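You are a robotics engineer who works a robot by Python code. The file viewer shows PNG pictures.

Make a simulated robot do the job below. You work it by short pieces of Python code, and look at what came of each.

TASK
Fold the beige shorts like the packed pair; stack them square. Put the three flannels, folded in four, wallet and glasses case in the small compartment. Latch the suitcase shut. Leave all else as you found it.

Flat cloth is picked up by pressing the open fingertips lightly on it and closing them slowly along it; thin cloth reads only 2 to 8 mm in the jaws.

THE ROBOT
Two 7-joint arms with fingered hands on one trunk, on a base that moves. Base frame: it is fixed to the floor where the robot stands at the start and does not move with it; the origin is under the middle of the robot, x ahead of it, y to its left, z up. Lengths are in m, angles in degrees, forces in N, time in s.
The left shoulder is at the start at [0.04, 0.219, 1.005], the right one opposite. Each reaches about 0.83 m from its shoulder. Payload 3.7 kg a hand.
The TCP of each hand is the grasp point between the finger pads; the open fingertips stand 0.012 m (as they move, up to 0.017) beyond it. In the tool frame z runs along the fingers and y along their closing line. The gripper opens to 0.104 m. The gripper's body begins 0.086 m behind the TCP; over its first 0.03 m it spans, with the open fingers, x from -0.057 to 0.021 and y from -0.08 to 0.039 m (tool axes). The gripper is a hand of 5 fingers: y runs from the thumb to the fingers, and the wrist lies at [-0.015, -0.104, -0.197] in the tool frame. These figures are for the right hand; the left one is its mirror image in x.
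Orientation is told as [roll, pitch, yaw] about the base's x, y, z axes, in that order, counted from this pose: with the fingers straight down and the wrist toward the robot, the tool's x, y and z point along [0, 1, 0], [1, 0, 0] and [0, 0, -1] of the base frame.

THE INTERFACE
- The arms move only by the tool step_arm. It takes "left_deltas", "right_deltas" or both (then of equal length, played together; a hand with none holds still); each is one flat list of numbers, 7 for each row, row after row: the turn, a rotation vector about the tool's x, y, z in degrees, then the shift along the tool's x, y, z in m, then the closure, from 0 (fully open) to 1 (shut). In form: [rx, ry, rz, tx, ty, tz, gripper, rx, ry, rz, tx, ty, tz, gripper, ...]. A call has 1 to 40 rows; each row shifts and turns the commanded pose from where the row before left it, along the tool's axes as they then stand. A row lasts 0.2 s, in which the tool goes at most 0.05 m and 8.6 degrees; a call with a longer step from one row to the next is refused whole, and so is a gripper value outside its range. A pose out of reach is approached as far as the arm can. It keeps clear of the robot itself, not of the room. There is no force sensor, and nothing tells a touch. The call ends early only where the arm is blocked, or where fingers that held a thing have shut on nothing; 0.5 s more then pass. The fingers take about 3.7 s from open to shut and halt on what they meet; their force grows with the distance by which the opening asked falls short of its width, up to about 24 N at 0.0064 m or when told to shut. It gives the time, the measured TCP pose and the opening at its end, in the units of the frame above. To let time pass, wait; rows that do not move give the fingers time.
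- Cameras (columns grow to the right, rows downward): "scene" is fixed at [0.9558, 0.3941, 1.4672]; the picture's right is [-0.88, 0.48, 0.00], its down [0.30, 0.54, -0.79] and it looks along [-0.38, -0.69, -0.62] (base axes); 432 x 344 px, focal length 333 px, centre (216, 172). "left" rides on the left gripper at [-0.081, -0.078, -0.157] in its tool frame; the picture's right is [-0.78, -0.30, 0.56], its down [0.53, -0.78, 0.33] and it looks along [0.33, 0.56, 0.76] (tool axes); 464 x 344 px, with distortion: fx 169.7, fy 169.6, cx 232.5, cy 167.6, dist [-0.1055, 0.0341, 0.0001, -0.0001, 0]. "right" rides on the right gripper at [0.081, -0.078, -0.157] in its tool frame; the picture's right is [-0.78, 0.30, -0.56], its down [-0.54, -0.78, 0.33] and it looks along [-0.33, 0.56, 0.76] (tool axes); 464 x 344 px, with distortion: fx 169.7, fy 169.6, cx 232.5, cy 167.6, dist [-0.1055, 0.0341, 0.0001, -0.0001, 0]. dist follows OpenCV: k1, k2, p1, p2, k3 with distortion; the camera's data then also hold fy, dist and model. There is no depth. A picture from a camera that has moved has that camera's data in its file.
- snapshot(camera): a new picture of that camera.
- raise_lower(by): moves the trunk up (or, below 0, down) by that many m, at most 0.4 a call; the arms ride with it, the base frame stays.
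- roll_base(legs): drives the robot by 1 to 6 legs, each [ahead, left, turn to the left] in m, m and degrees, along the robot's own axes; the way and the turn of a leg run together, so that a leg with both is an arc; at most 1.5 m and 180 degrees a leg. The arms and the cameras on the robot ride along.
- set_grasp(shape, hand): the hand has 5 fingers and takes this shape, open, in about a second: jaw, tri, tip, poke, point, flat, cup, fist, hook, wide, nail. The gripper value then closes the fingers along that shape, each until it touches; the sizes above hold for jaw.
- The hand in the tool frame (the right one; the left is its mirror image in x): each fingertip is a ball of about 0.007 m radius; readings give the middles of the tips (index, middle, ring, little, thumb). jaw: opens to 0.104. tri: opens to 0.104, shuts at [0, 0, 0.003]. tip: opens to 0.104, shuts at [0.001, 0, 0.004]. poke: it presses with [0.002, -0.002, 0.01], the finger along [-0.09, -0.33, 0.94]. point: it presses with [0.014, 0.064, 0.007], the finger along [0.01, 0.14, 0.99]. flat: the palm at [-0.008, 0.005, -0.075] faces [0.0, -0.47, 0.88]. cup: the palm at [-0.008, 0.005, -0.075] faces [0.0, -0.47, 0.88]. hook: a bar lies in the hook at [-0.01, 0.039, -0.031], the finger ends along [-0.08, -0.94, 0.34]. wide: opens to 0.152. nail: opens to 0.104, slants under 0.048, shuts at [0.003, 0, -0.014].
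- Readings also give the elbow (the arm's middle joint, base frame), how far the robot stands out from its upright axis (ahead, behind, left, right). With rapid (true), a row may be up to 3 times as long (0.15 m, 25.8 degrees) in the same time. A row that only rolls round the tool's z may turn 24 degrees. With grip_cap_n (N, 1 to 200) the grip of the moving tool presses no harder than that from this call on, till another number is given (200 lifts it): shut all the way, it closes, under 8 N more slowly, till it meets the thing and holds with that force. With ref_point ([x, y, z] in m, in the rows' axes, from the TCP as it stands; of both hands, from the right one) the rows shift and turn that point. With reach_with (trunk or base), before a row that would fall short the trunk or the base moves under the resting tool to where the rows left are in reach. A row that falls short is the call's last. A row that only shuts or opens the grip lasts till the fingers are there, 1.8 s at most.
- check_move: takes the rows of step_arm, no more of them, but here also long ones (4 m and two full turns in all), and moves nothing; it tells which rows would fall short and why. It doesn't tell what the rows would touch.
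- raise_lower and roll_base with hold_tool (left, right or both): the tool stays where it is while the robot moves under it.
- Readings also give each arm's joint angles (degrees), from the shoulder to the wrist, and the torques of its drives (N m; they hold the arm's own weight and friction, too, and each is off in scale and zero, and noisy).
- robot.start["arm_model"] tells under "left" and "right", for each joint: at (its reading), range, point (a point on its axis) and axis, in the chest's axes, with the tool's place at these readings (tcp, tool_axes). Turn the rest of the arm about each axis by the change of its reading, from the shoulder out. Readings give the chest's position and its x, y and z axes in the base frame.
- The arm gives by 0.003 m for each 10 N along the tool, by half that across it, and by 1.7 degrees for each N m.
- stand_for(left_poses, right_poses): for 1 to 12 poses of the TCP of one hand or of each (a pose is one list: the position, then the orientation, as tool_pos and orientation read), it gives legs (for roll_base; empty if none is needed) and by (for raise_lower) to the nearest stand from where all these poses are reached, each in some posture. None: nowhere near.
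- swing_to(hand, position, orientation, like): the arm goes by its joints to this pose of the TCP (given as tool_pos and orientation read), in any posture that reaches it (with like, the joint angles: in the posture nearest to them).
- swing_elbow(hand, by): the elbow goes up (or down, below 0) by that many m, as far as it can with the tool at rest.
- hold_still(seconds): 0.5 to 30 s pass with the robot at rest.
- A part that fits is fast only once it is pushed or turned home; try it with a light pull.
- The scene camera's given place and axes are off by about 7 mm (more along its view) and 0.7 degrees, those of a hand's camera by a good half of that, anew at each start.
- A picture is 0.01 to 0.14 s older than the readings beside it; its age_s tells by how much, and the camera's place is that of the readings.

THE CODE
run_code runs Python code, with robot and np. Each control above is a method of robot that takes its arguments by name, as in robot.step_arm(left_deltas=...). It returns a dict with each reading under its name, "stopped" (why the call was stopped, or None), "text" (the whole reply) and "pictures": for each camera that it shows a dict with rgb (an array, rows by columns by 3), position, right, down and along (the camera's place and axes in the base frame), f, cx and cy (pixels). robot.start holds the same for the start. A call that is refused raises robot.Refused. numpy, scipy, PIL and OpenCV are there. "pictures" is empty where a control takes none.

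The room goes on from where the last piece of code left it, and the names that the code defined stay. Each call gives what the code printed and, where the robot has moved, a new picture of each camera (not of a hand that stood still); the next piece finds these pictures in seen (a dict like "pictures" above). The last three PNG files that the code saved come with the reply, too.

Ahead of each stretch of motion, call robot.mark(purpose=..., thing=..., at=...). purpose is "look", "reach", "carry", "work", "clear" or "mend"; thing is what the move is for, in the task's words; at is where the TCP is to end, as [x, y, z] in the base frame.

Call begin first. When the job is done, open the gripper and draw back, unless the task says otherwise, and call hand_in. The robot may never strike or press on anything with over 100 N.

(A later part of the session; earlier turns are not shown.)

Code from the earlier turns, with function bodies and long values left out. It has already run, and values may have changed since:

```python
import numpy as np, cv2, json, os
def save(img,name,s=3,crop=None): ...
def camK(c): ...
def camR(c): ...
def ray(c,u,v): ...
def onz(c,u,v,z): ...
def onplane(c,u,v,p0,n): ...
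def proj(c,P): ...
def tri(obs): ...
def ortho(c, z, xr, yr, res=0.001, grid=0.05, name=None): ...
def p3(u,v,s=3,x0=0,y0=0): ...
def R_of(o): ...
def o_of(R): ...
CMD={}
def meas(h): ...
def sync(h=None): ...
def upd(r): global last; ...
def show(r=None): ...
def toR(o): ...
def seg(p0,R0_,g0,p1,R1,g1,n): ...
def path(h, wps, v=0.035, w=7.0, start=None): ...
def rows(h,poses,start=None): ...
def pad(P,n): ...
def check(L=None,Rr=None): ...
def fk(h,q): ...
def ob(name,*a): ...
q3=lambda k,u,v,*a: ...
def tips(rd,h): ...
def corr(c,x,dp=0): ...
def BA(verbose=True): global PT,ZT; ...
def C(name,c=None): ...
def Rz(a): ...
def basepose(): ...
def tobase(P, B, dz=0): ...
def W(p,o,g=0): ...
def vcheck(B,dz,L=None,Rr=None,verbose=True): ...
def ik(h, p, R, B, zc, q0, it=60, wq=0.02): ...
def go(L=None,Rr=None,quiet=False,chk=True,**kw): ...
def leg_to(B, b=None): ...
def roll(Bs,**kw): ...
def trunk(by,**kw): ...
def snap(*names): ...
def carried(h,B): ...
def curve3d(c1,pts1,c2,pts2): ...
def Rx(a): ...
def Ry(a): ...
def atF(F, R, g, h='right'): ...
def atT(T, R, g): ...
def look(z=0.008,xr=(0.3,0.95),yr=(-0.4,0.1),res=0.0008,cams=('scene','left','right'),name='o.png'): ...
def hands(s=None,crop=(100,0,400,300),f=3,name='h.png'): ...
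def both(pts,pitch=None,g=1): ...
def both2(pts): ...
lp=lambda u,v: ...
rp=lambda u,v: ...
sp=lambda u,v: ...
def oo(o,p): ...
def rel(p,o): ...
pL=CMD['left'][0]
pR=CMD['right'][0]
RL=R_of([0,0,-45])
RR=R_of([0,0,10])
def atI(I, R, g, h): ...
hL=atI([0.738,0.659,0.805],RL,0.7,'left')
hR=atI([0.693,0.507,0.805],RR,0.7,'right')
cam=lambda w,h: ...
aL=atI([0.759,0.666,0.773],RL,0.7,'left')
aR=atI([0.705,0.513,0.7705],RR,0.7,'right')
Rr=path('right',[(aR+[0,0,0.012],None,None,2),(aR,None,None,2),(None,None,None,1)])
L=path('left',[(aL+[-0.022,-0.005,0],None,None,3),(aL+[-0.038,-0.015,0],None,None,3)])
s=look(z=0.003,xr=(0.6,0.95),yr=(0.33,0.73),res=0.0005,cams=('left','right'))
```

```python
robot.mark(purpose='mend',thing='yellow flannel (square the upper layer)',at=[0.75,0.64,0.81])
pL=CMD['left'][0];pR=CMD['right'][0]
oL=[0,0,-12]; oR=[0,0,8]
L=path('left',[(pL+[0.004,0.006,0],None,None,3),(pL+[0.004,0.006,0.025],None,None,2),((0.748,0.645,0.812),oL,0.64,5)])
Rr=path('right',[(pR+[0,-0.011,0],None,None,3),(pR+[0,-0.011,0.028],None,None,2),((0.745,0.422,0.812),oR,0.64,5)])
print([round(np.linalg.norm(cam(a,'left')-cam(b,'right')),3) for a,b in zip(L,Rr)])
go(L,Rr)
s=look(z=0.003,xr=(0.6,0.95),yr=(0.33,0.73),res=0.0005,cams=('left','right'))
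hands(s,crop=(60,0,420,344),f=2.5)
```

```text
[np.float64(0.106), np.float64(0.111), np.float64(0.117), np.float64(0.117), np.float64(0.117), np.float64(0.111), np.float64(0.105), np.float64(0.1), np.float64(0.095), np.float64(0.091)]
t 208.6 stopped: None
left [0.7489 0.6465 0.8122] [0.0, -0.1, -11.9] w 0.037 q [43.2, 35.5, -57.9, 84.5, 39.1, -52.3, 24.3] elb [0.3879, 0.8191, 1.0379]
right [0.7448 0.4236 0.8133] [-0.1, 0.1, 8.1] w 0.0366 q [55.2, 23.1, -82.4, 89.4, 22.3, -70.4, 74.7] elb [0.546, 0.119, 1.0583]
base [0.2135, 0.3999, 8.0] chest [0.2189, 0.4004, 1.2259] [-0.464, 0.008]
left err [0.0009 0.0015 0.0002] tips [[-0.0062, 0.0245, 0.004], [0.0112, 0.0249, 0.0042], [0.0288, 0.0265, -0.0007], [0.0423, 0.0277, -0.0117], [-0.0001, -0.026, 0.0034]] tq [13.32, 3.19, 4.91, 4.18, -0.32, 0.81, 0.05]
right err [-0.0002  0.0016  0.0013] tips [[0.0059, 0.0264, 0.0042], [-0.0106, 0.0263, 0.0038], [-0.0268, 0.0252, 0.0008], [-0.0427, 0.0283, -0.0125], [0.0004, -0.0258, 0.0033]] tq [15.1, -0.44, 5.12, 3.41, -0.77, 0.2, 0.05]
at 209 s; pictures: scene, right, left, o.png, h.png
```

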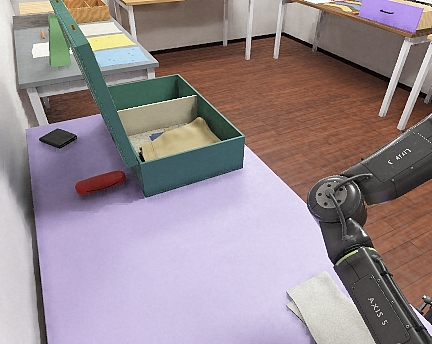

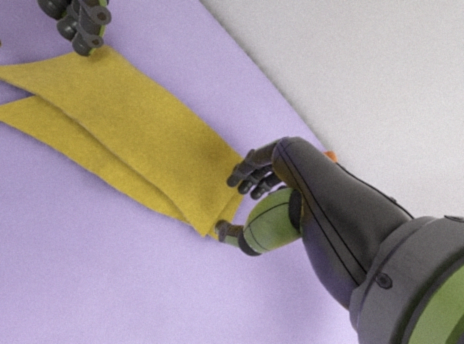

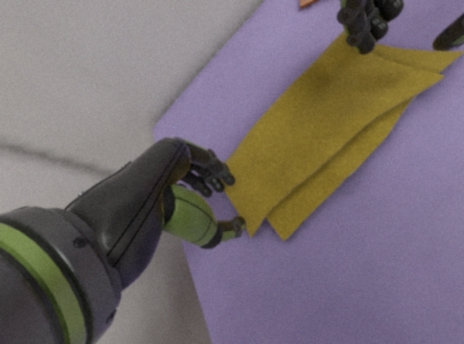

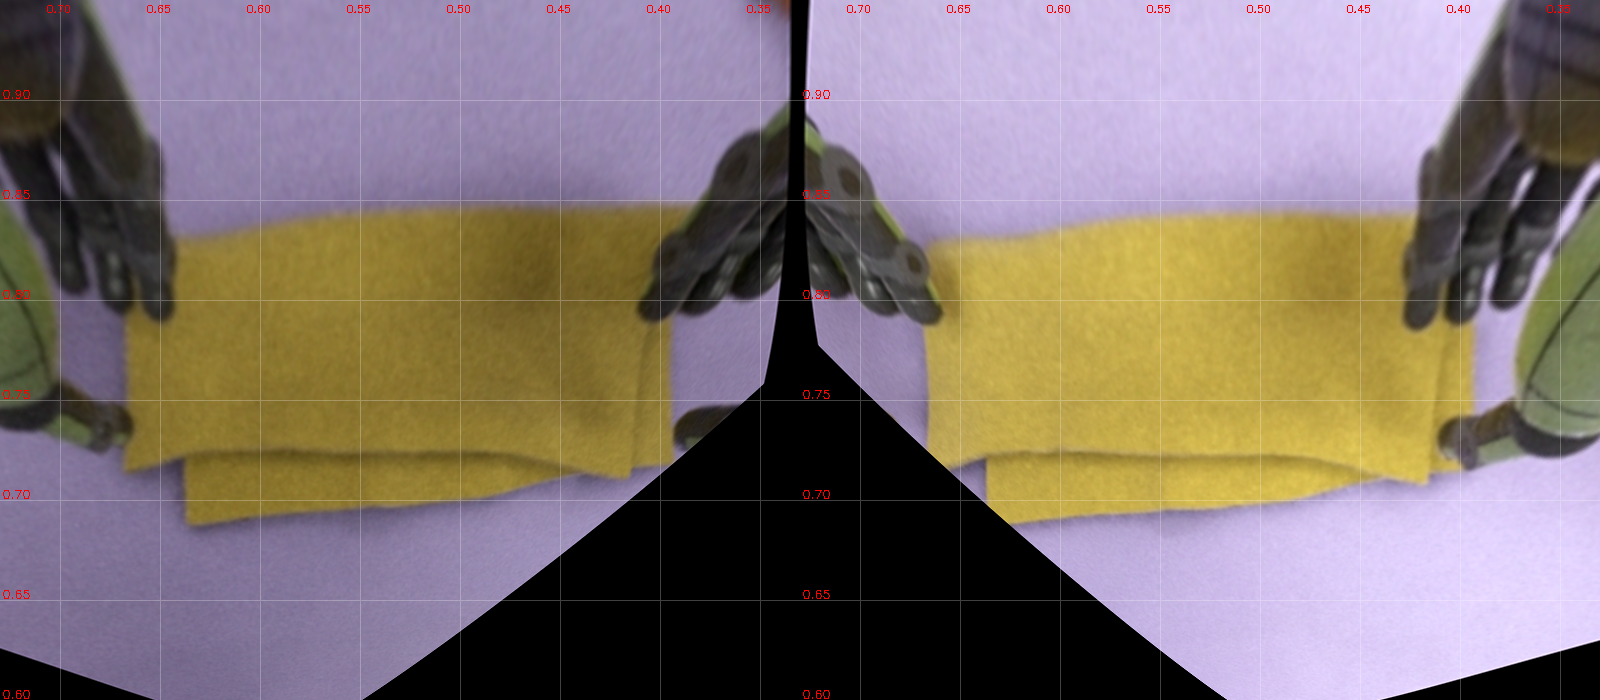

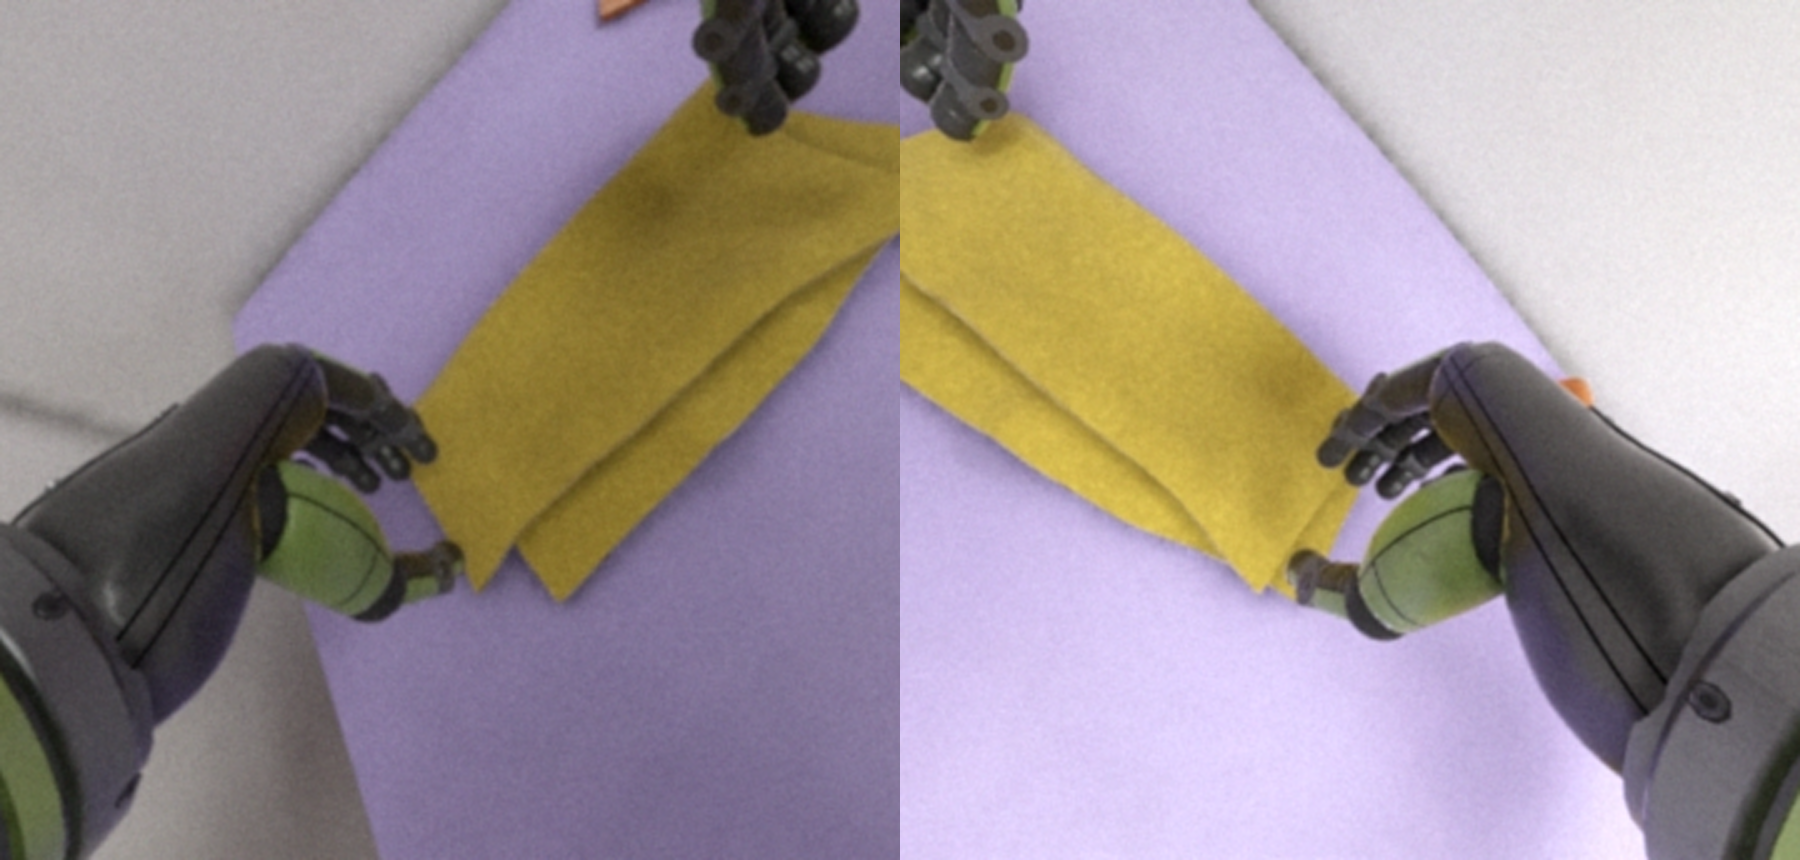

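```python
aL=np.array([0.749,0.649,0.7772]); aR=np.array([0.743,0.433,0.7780])
robot.mark(purpose='mend',thing='yellow flannel (square the upper layer)',at=aL.tolist())
oL=[0,-1.5,-12]; oR=[0,-1.5,8]
L=path('left',[(aL+[0,0,0.01],oL,None,2),(aL,None,None,2)])
Rr=path('right',[(aR+[0,0,0.01],oR,None,2),(aR,None,None,2)])
go(L,Rr)
try: go(path('left',[(None,None,1,2)]),path('right',[(None,None,1,2)]))
except RuntimeError as e: print(e)
s=look(z=0.003,xr=(0.6,0.95),yr=(0.33,0.73),res=0.0005,cams=('left','right'))
hands(s,crop=(60,0,420,344),f=2.5)
```

```text
t 209.9 stopped: None
left [0.7506 0.651  0.7806] [-0.1, -1.9, -11.8] w 0.0376 q [40.4, 34.2, -58.1, 79.8, 37.1, -45.5, 23.3] elb [0.382, 0.812, 1.0259]
right [0.7428 0.4352 0.7805] [-0.3, -1.5, 8.1] w 0.0373 q [52.9, 19.9, -84.9, 84.0, 17.3, -66.6, 77.8] elb [0.541, 0.1349, 1.0439]
base [0.2135, 0.3999, 8.0] chest [0.2173, 0.4008, 1.226] [-0.464, 0.008]
left err [0.0016 0.002  0.0034] tips [[-0.0062, 0.0245, 0.004], [0.0112, 0.0249, 0.0042], [0.0288, 0.0265, -0.0007], [0.0423, 0.0277, -0.0117], [-0.0001, -0.026, 0.0034]] tq [10.39, 2.45, 3.38, 2.3, -0.16, 0.28, -0.03]
right err [-0.0002  0.0022  0.0025] tips [[0.0059, 0.0264, 0.0042], [-0.0106, 0.0263, 0.0038], [-0.0268, 0.0252, 0.0008], [-0.0427, 0.0283, -0.0125], [0.0004, -0.0258, 0.0033]] tq [12.9, -0.93, 3.64, 2.33, -0.34, 0.27, -0.02]
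t 211.6 stopped: None
left [0.7514 0.6503 0.7802] [-0.2, -1.9, -11.8] w 0.0135 q [40.4, 34.1, -58.1, 79.7, 37.1, -45.5, 23.3] elb [0.3829, 0.8111, 1.026]
right [0.7438 0.4353 0.7809] [-0.3, -1.6, 8.2] w 0.0125 q [52.9, 19.9, -84.9, 84.0, 17.3, -66.6, 77.8] elb [0.541, 0.1349, 1.0439]
base [0.2135, 0.3999, 8.0] chest [0.2178, 0.4007, 1.2258] [-0.464, 0.008]
left err [0.0024 0.0013 0.003 ] tips [[-0.0056, 0.0134, 0.0028], [0.0116, 0.0104, 0.0017], [0.028, 0.0096, 0.0002], [0.0418, 0.0119, -0.0118], [-0.0009, -0.0039, -0.0011]] tq [10.73, 3.96, 3.29, 2.78, -0.1, -0.02, -0.04]
right err [0.0008 0.0023 0.0029] tips [[0.0071, 0.0106, 0.0029], [-0.0115, 0.0121, 0.003], [-0.0269, 0.0098, 0.0], [-0.0416, 0.0111, -0.011], [0.0011, -0.0069, -0.0005]] tq [12.53, 0.08, 3.23, 2.93, -0.14, 0.05, -0.02]
at 212 s; pictures: scene, right, left, o.png, h.png
```

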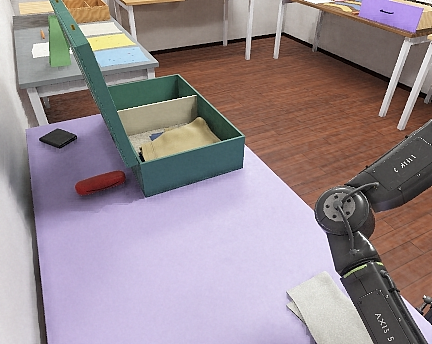

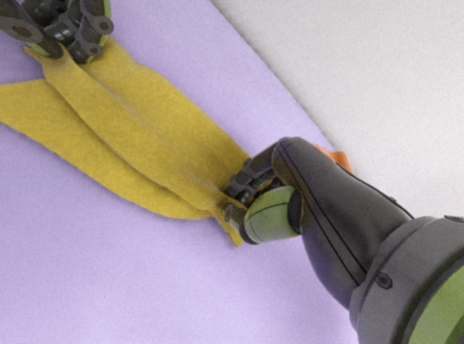

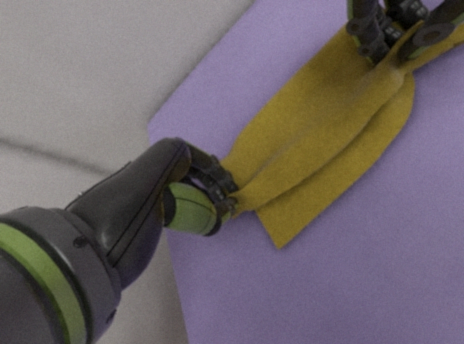

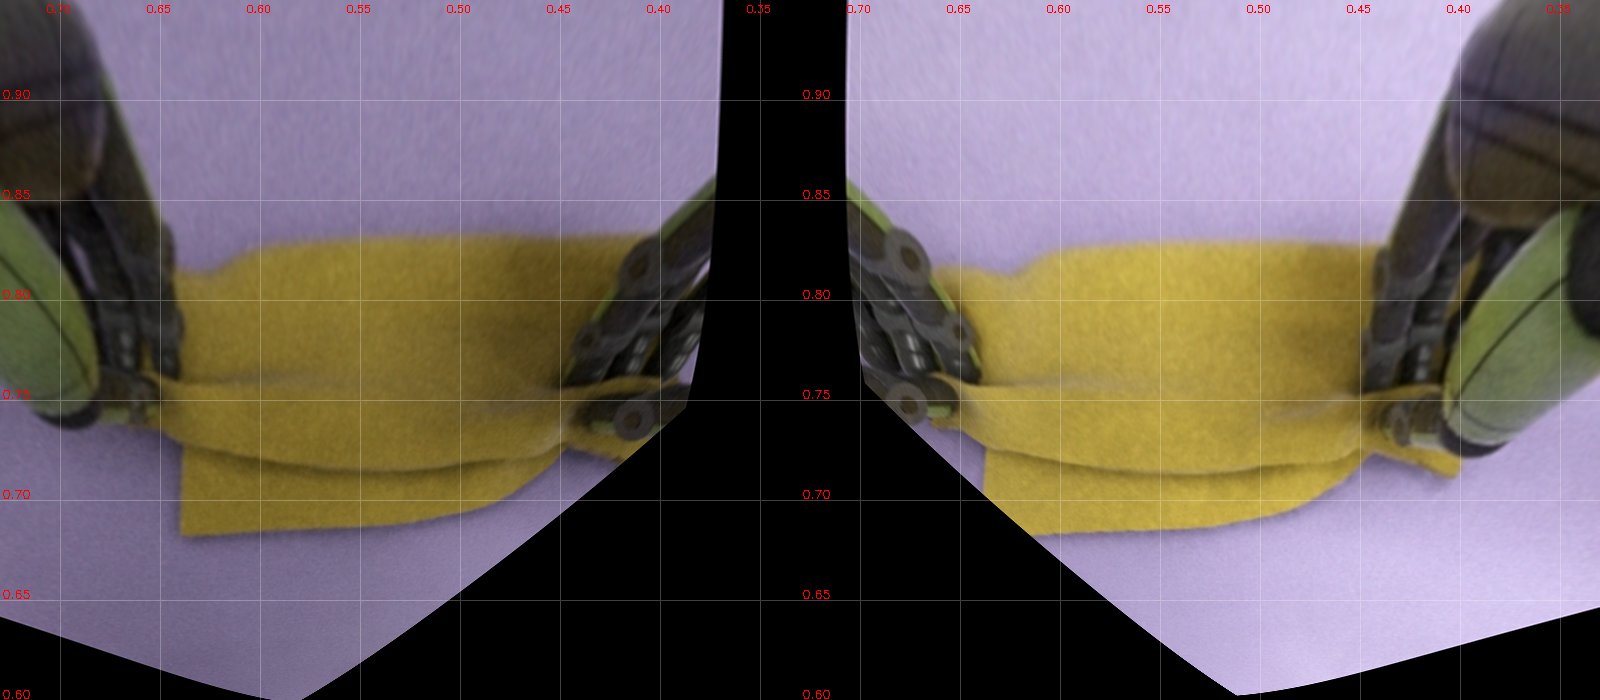

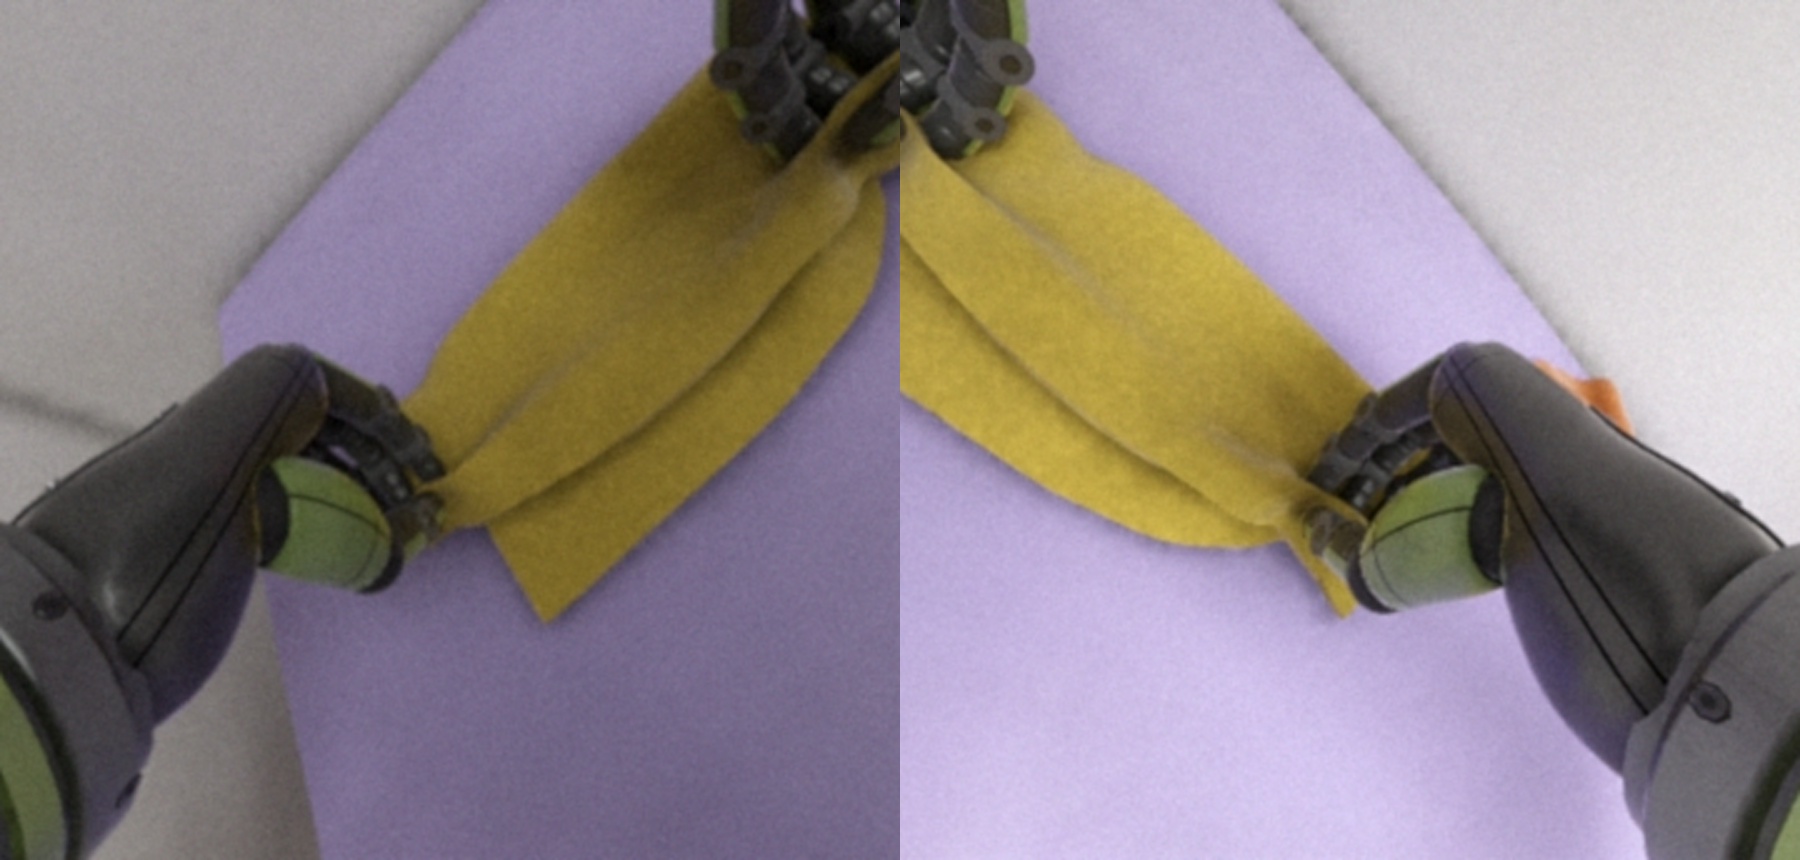

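```python
L=path('left',[(aL+[0.002,0,0.015],[0,0,-12],1,2),(aL+[0.03,-0.006,0.055],None,1,3)])
Rr=path('right',[(aR+[0.002,0,0.015],[0,0,8],1,2),(aR+[0.03,-0.006,0.055],None,1,3)])
try: go(L,Rr)
except RuntimeError as e: print(e)
s=look(z=0.003,xr=(0.6,0.95),yr=(0.33,0.73),res=0.0005,cams=('left','right'))
hands(s,crop=(60,0,420,344),f=2.5)
```

```text
t 213.7 stopped: None
left [0.7799 0.6446 0.8323] [-0.4, 0.0, -11.9] w 0.004 q [47.6, 31.9, -57.2, 78.4, 42.6, -53.6, 20.4] elb [0.4122, 0.8051, 1.048]
right [0.7734 0.4286 0.8336] [-0.2, -0.1, 7.8] w 0.0 q [59.0, 21.3, -81.9, 84.8, 26.2, -69.3, 72.0] elb [0.558, 0.1299, 1.0739]
base [0.2135, 0.3999, 8.0] chest [0.2192, 0.4009, 1.2269] [-0.464, 0.008]
left err [0.0009 0.0016 0.0001] tips [[-0.0099, 0.0106, 0.0041], [0.0107, 0.0064, 0.0029], [0.0281, 0.0037, -0.0008], [0.043, 0.006, -0.0124], [-0.0009, -0.0032, 0.0001]] tq [14.16, 3.03, 5.03, 4.01, -0.53, 0.73, 0.07]
right err [0.0004 0.0016 0.0006] tips [[0.0052, 0.0096, 0.0047], [-0.0121, 0.0054, 0.0037], [-0.0286, 0.0012, 0.0004], [-0.0424, 0.0031, -0.0113], [-0.0009, -0.0041, 0.0009]] tq [15.6, -0.19, 5.23, 2.53, -0.88, 0.18, -0.01]
at 214 s; pictures: scene, right, left, o.png, h.png
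```

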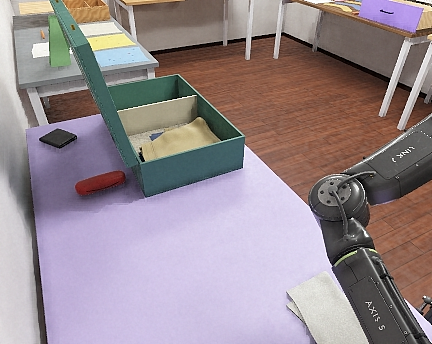

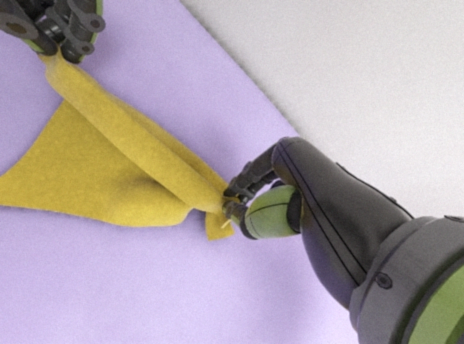

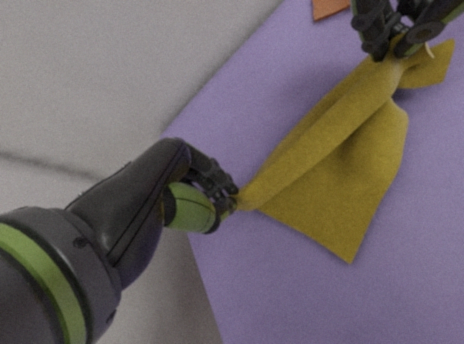

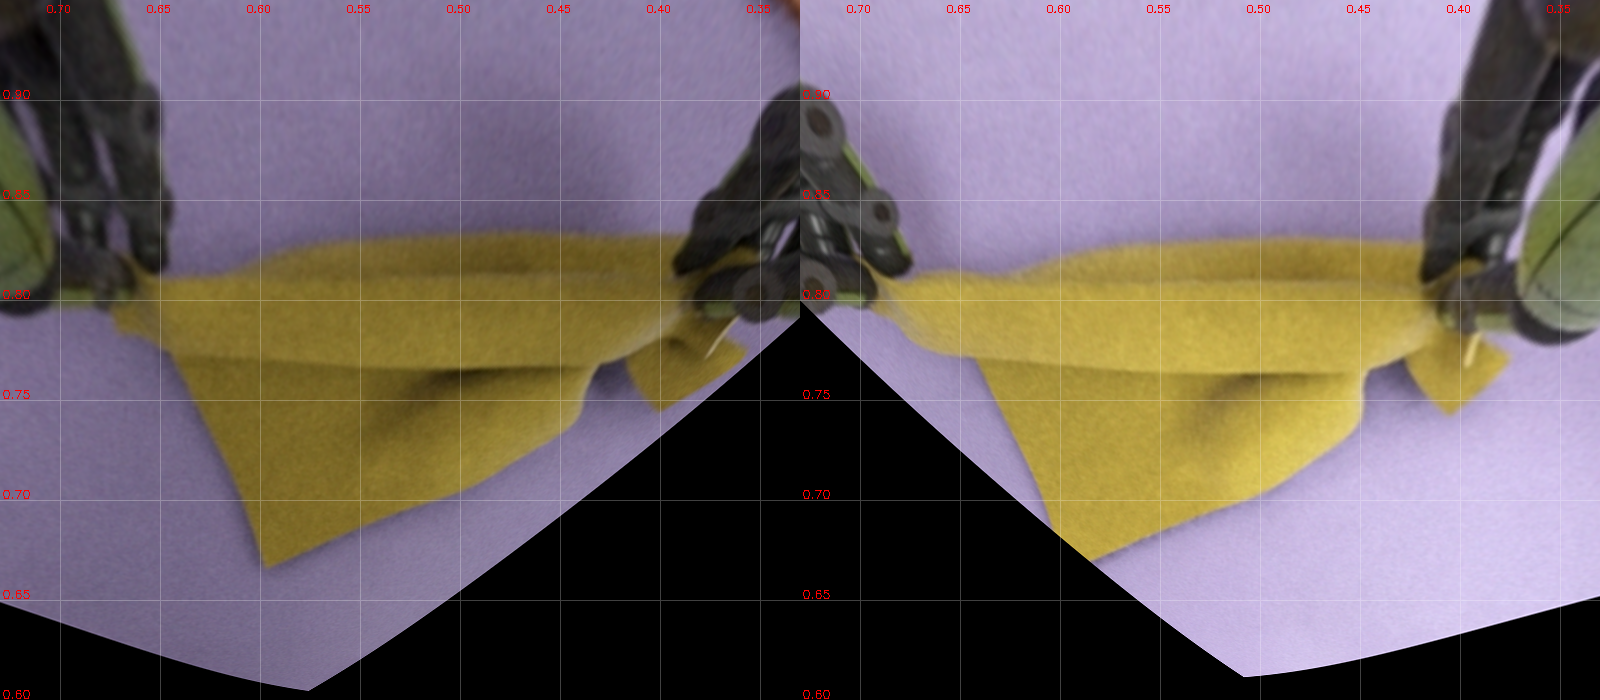

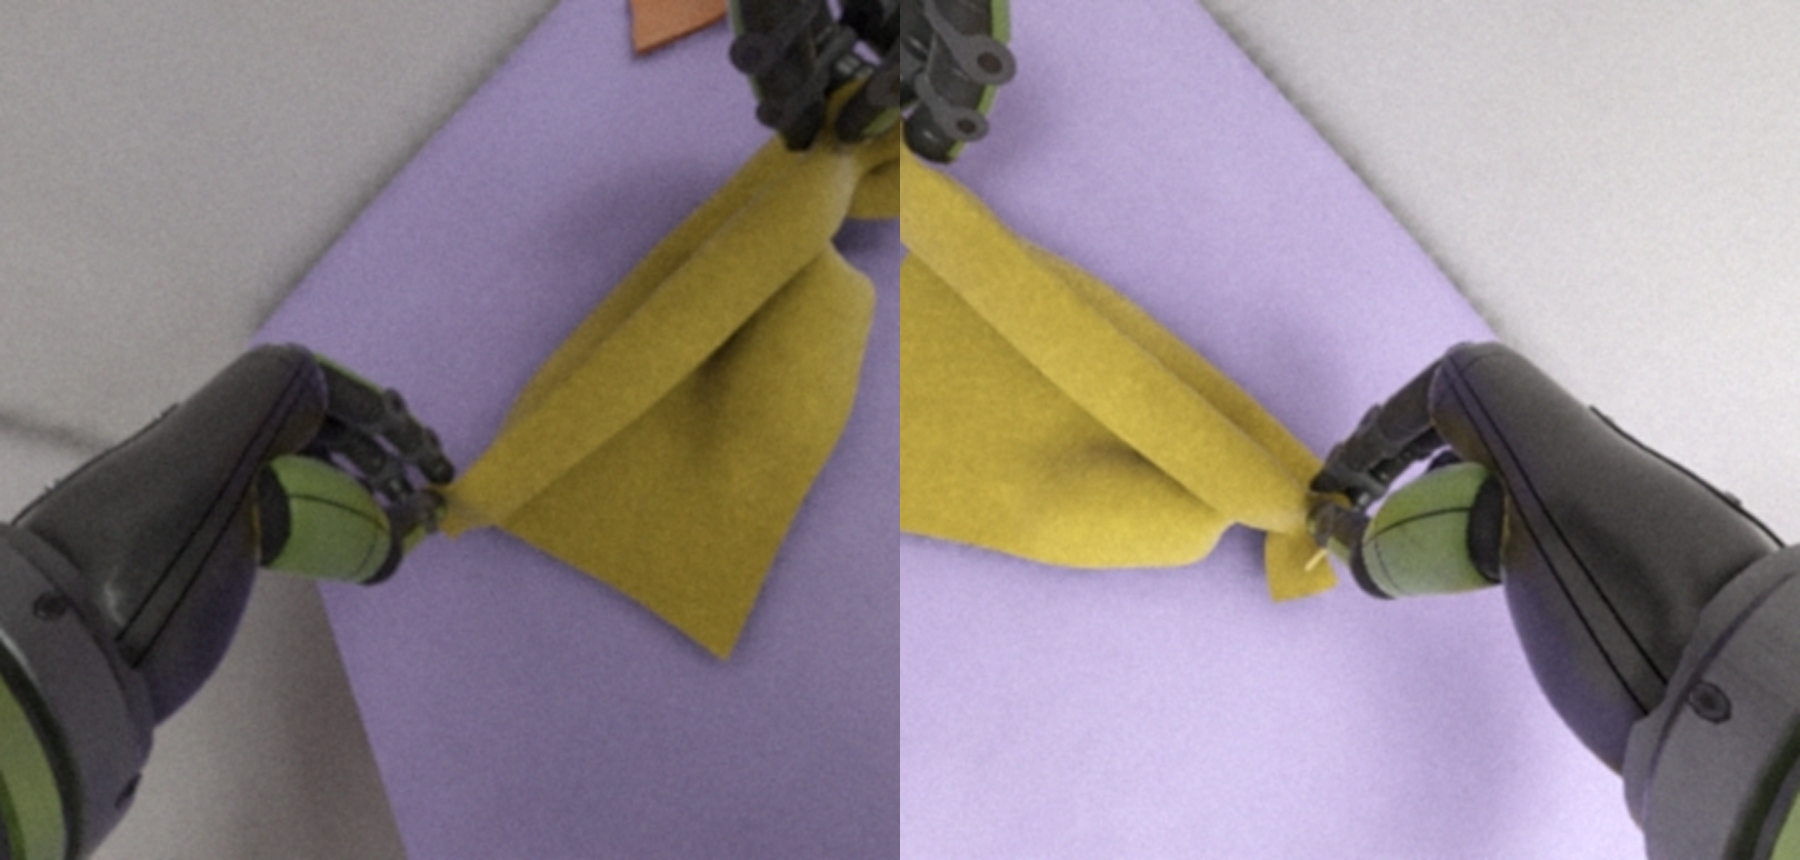

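```python
L=path('left',[((0.790,0.622,0.855),None,1,2),((0.785,0.592,0.866),None,1,2)])
Rr=path('right',[((0.757,0.412,0.808),None,1,2),((0.738,0.392,0.790),None,1,2)])
print([(round(np.linalg.norm(cam(a,'left')-cam(b,'right')),3),round(np.linalg.norm(a[0]-b[0]),3)) for a,b in zip(L,Rr)])
try: go(L,Rr)
except RuntimeError as e: print(e)
s=look(z=0.003,xr=(0.6,0.95),yr=(0.3,0.70),res=0.0005,cams=('left','right'))
hands(s,crop=(60,0,420,344),f=2.5)
```

```text
[(np.float64(0.085), np.float64(0.215)), (np.float64(0.095), np.float64(0.218)), (np.float64(0.102), np.float64(0.218)), (np.float64(0.11), np.float64(0.219))]
t 215.6 stopped: None
left [0.7856 0.5931 0.8653] [-0.3, 0.0, -11.9] w 0.0017 q [51.6, 27.5, -59.1, 81.7, 39.5, -60.3, 27.1] elb [0.4351, 0.7861, 1.0539]
right [0.7378 0.3939 0.791 ] [-0.1, -0.3, 7.8] w 0.0 q [52.6, 27.4, -83.5, 91.4, 19.6, -67.4, 76.4] elb [0.5352, 0.095, 1.051]
base [0.2135, 0.3999, 8.0] chest [0.2187, 0.4003, 1.2254] [-0.464, 0.008]
left err [ 0.0006  0.0011 -0.0007] tips [[-0.0037, 0.0113, 0.0043], [0.0101, 0.0061, 0.0033], [0.0271, 0.0033, 0.0004], [0.0423, 0.004, -0.012], [0.0009, -0.0024, 0.0001]] tq [16.2, 1.72, 6.3, 3.35, -0.7, 0.61, 0.02]
right err [-0.0002  0.0019  0.001 ] tips [[0.008, 0.0105, 0.0066], [-0.0116, 0.0045, 0.0036], [-0.0278, -0.0004, -0.0005], [-0.0426, 0.0003, -0.0114], [0.0019, -0.005, 0.0021]] tq [12.98, 1.14, 3.89, 2.17, -0.45, -0.25, -0.11]
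at 216 s; pictures: scene, right, left, o.png, h.png
```

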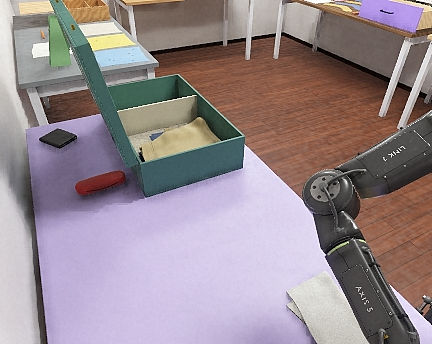

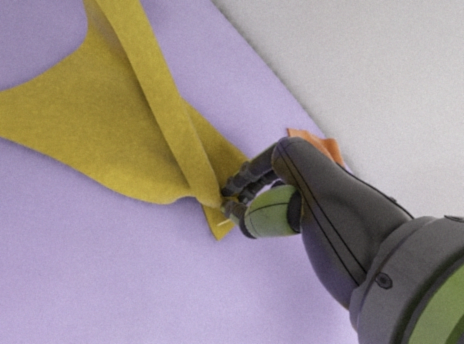

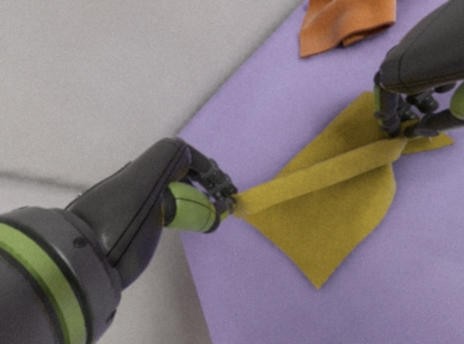

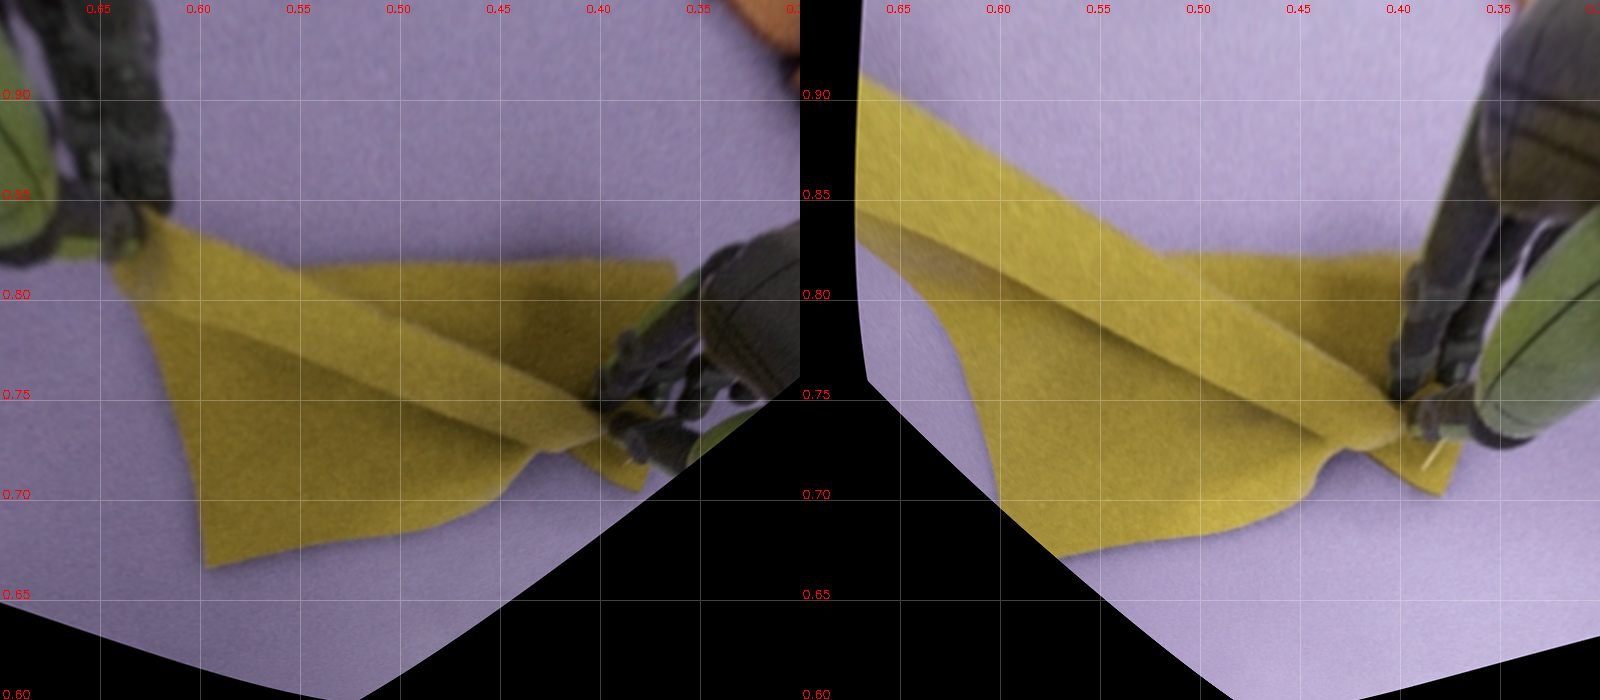

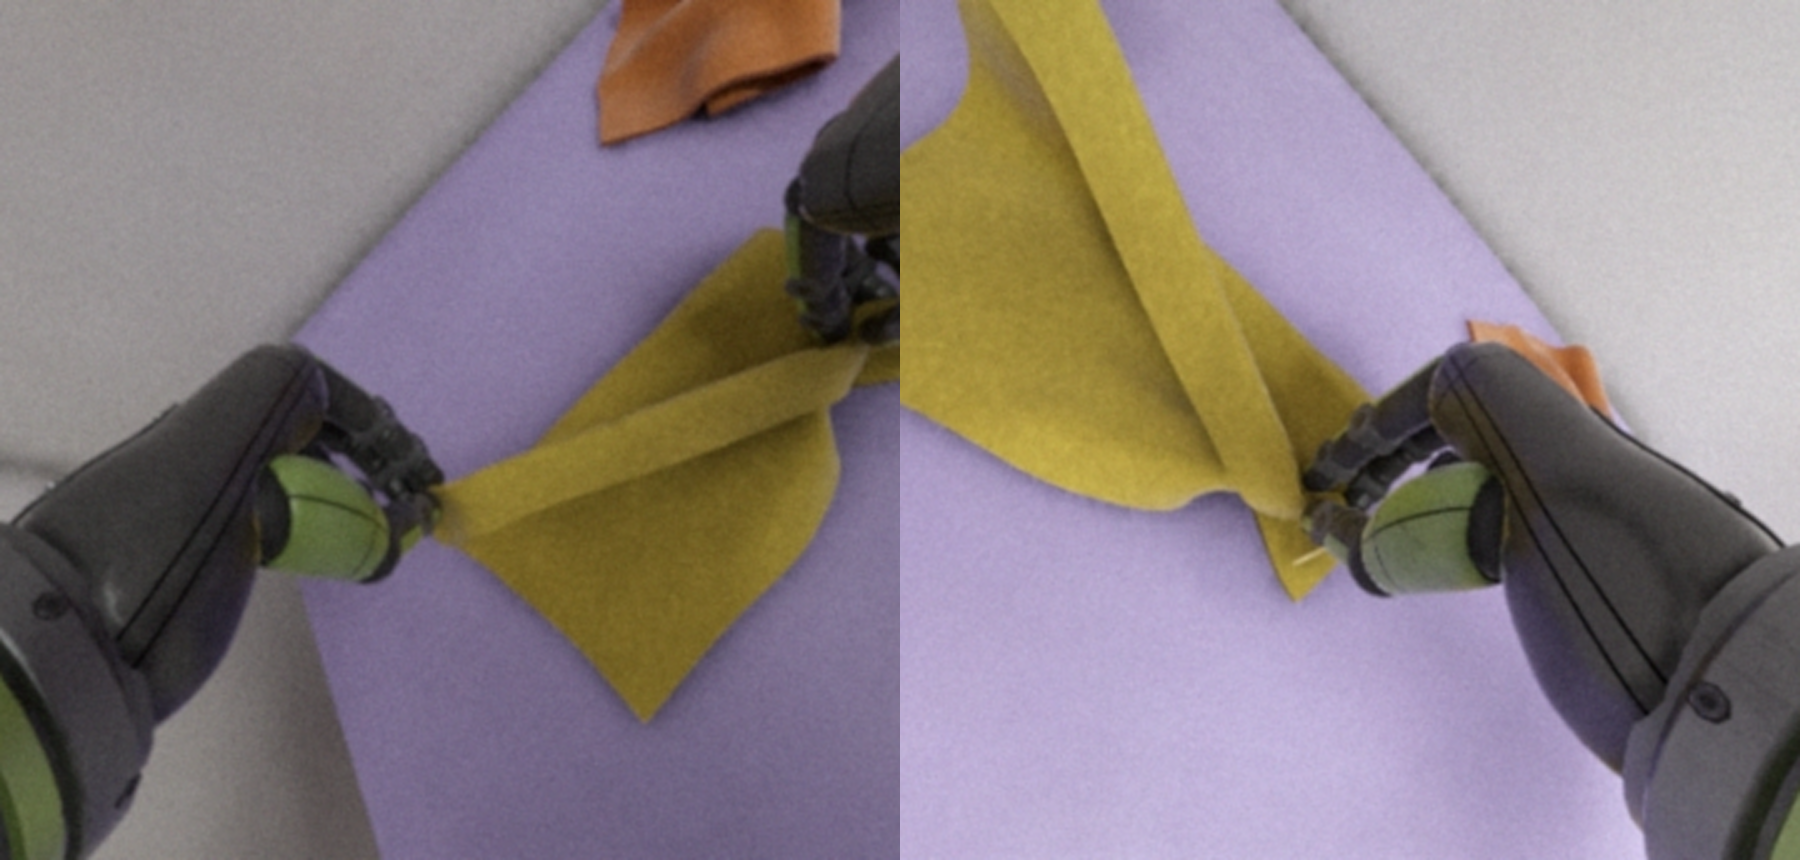

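```python
L=path('left',[((0.762,0.585,0.842),[0,-4,-10],1,2),((0.735,0.588,0.808),[0,-8,-8],1,2),((0.716,0.588,0.788),[0,-10,-8],1,2)])
Rr=path('right',[((0.738,0.380,0.789),[0,-3,8],1,2),((0.738,0.376,0.787),[0,-6,10],1,2),((0.738,0.376,0.787),[0,-8,10],1,2)])
print([(round(np.linalg.norm(cam(a,'left')-cam(b,'right')),3),round(np.linalg.norm(a[0]-b[0]),3)) for a,b in zip(L,Rr)])
try: go(L,Rr)
except RuntimeError as e: print(e)
s=look(z=0.003,xr=(0.6,0.95),yr=(0.3,0.70),res=0.0005,cams=('left','right'))
hands(s,crop=(60,0,420,344),f=2.5)
```

```text
[(np.float64(0.1), np.float64(0.215)), (np.float64(0.091), np.float64(0.213)), (np.float64(0.085), np.float64(0.212)), (np.float64(0.084), np.float64(0.213)), (np.float64(0.085), np.float64(0.213)), (np.float64(0.087), np.float64(0.213))]
t 217.3 stopped: None
left [0.7167 0.5898 0.7896] [-0.5, -10.0, -7.8] w 0.0003 q [31.4, 33.4, -57.7, 94.9, 12.6, -48.8, 45.5] elb [0.3509, 0.8029, 0.9982]
right [0.7369 0.3775 0.7878] [0.1, -8.0, 9.8] w 0.0 q [49.7, 31.8, -85.5, 95.7, 7.9, -63.3, 81.7] elb [0.52, 0.0709, 1.0469]
base [0.2135, 0.3999, 8.0] chest [0.2174, 0.4004, 1.226] [-0.464, 0.008]
left err [0.0007 0.0018 0.0016] tips [[-0.0106, 0.0092, 0.0042], [0.0108, 0.0069, 0.003], [0.0271, 0.0033, 0.0004], [0.0423, 0.004, -0.012], [-0.001, -0.0022, 0.001]] tq [10.31, 1.8, 4.05, 3.64, -0.33, 0.65, 0.01]
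right err [-0.0011  0.0015  0.0008] tips [[0.008, 0.0105, 0.0066], [-0.0116, 0.0045, 0.0036], [-0.0278, -0.0004, -0.0005], [-0.0426, 0.0003, -0.0114], [0.0027, -0.0042, 0.0019]] tq [13.77, 0.76, 5.12, 3.07, -0.73, 0.24, -0.03]
at 217 s; pictures: scene, right, left, o.png, h.png
```

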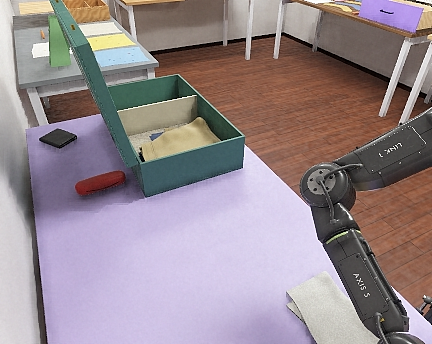

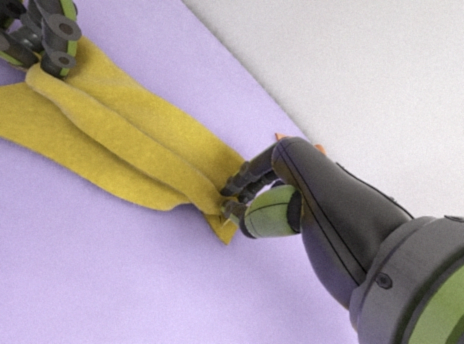

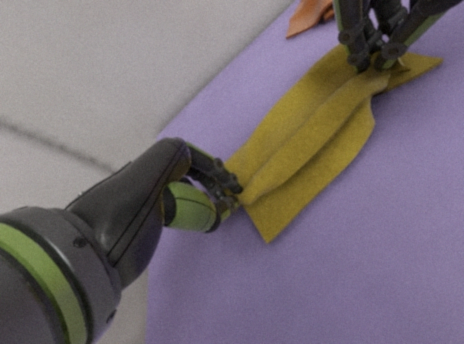

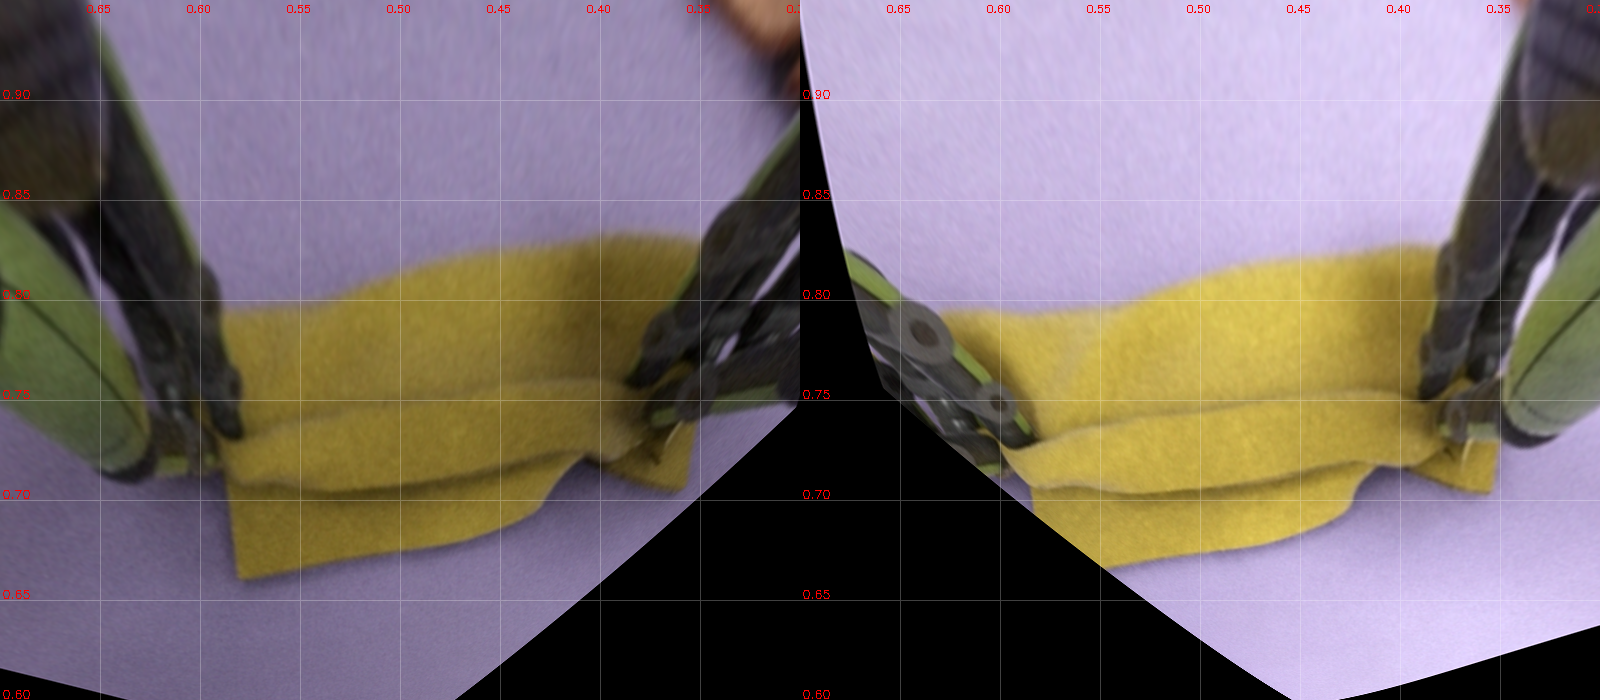

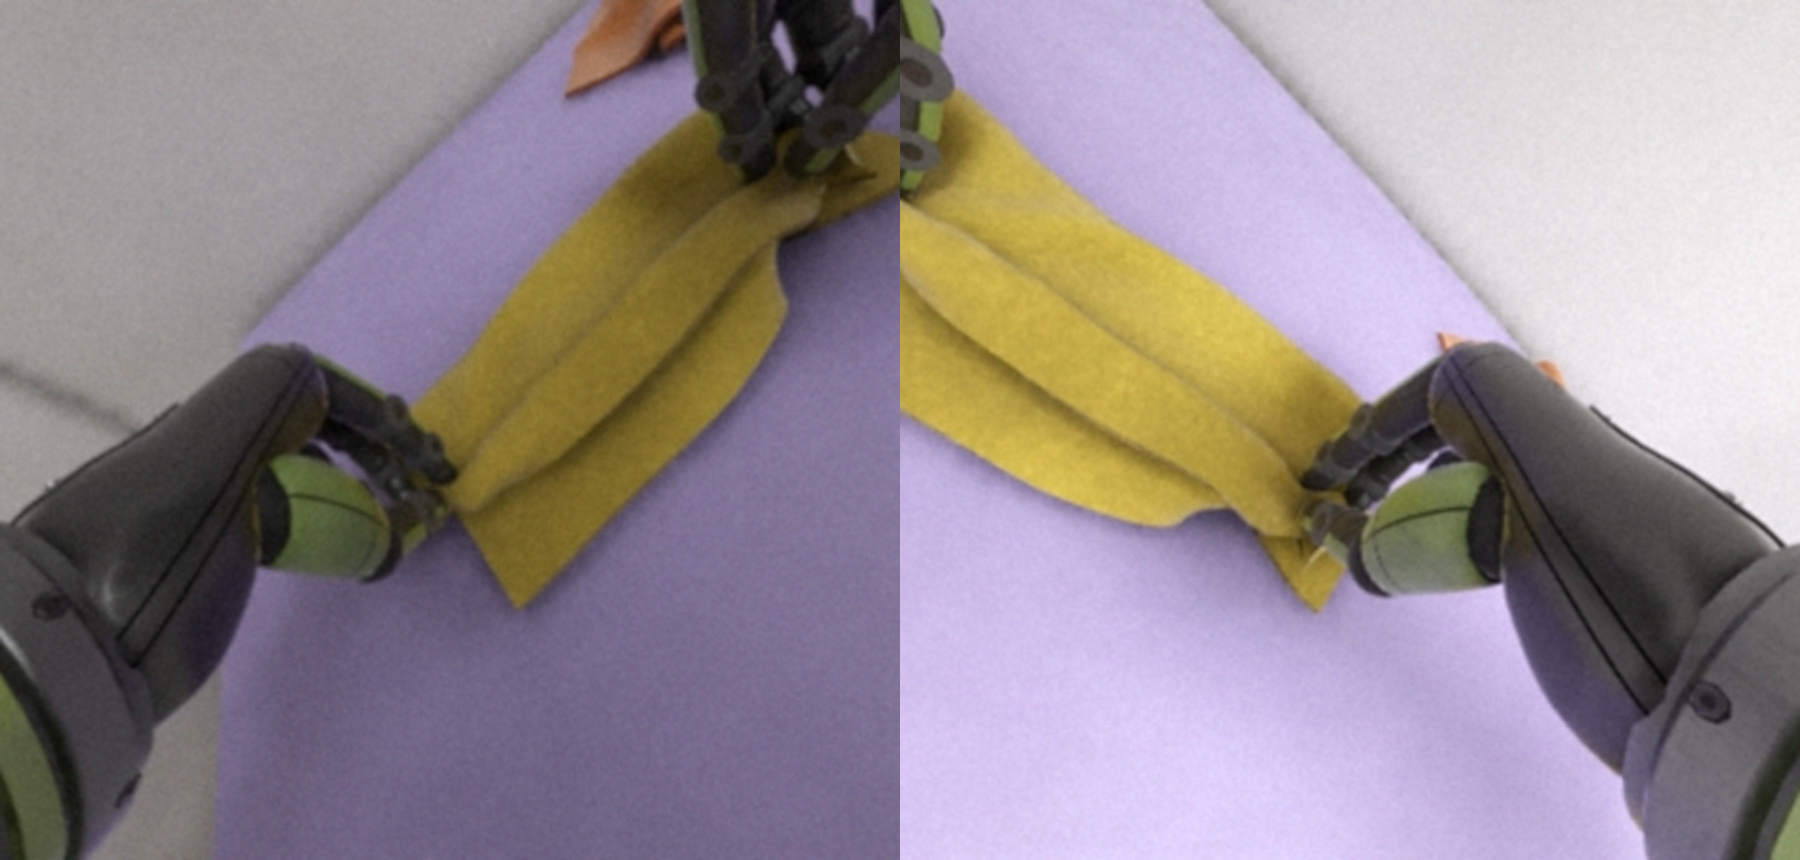

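```python
def unpinch(h,p,o,g1,n=3,anchor=1):
    R=R_of(o); p=np.array(p,float); 
    return [(p-anchor*R[:,1]*0.052*(1-g)*1.0,R,g) for g in np.linspace(0.93,g1,n+1)[1:]]
pL=np.array([0.714,0.586,0.7780]); pR=np.array([0.738,0.376,0.7780]); oL=[0,-2,-8]; oR=[0,-2,10]
L=path('left',[(pL,oL,1,2)])+unpinch('left',pL,oL,0.56,6)
Rr=path('right',[(pR,oR,1,2)])+unpinch('right',pR,oR,0.56,6)
try: go(L,Rr)
except RuntimeError as e: print(e)
s=look(z=0.003,xr=(0.6,0.95),yr=(0.3,0.70),res=0.0005,cams=('left','right'))
hands(s,crop=(60,0,420,344),f=2.5)
```

```text
t 219.5 stopped: None
left [0.6923 0.5902 0.7808] [-0.2, -2.7, -8.0] w 0.0508 q [32.8, 33.9, -59.2, 96.0, 19.3, -55.3, 42.7] elb [0.3551, 0.806, 1.0029]
right [0.715  0.3737 0.7785] [-0.2, -2.0, 9.9] w 0.0535 q [49.7, 32.0, -85.2, 96.6, 14.6, -65.2, 78.4] elb [0.52, 0.0698, 1.0468]
base [0.2134, 0.3999, 8.0] chest [0.2161, 0.4003, 1.2262] [-0.464, 0.008]
left err [0.0009 0.001  0.0036] tips [[-0.0046, 0.0363, 0.003], [0.0104, 0.0372, 0.0022], [0.0285, 0.0309, 0.0003], [0.0418, 0.0316, -0.0124], [0.0006, -0.032, 0.003]] tq [8.92, 3.26, 3.05, 2.3, -0.31, 0.01, 0.08]
right err [-0.0005  0.0017  0.0013] tips [[0.0062, 0.0363, 0.0031], [-0.0114, 0.0381, 0.0028], [-0.0286, 0.0305, -0.0001], [-0.0433, 0.0334, -0.0131], [-0.0011, -0.0308, 0.0033]] tq [12.36, 1.77, 4.03, 2.94, -0.5, 0.07, -0.04]
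at 220 s; pictures: scene, right, left, o.png, h.png
```

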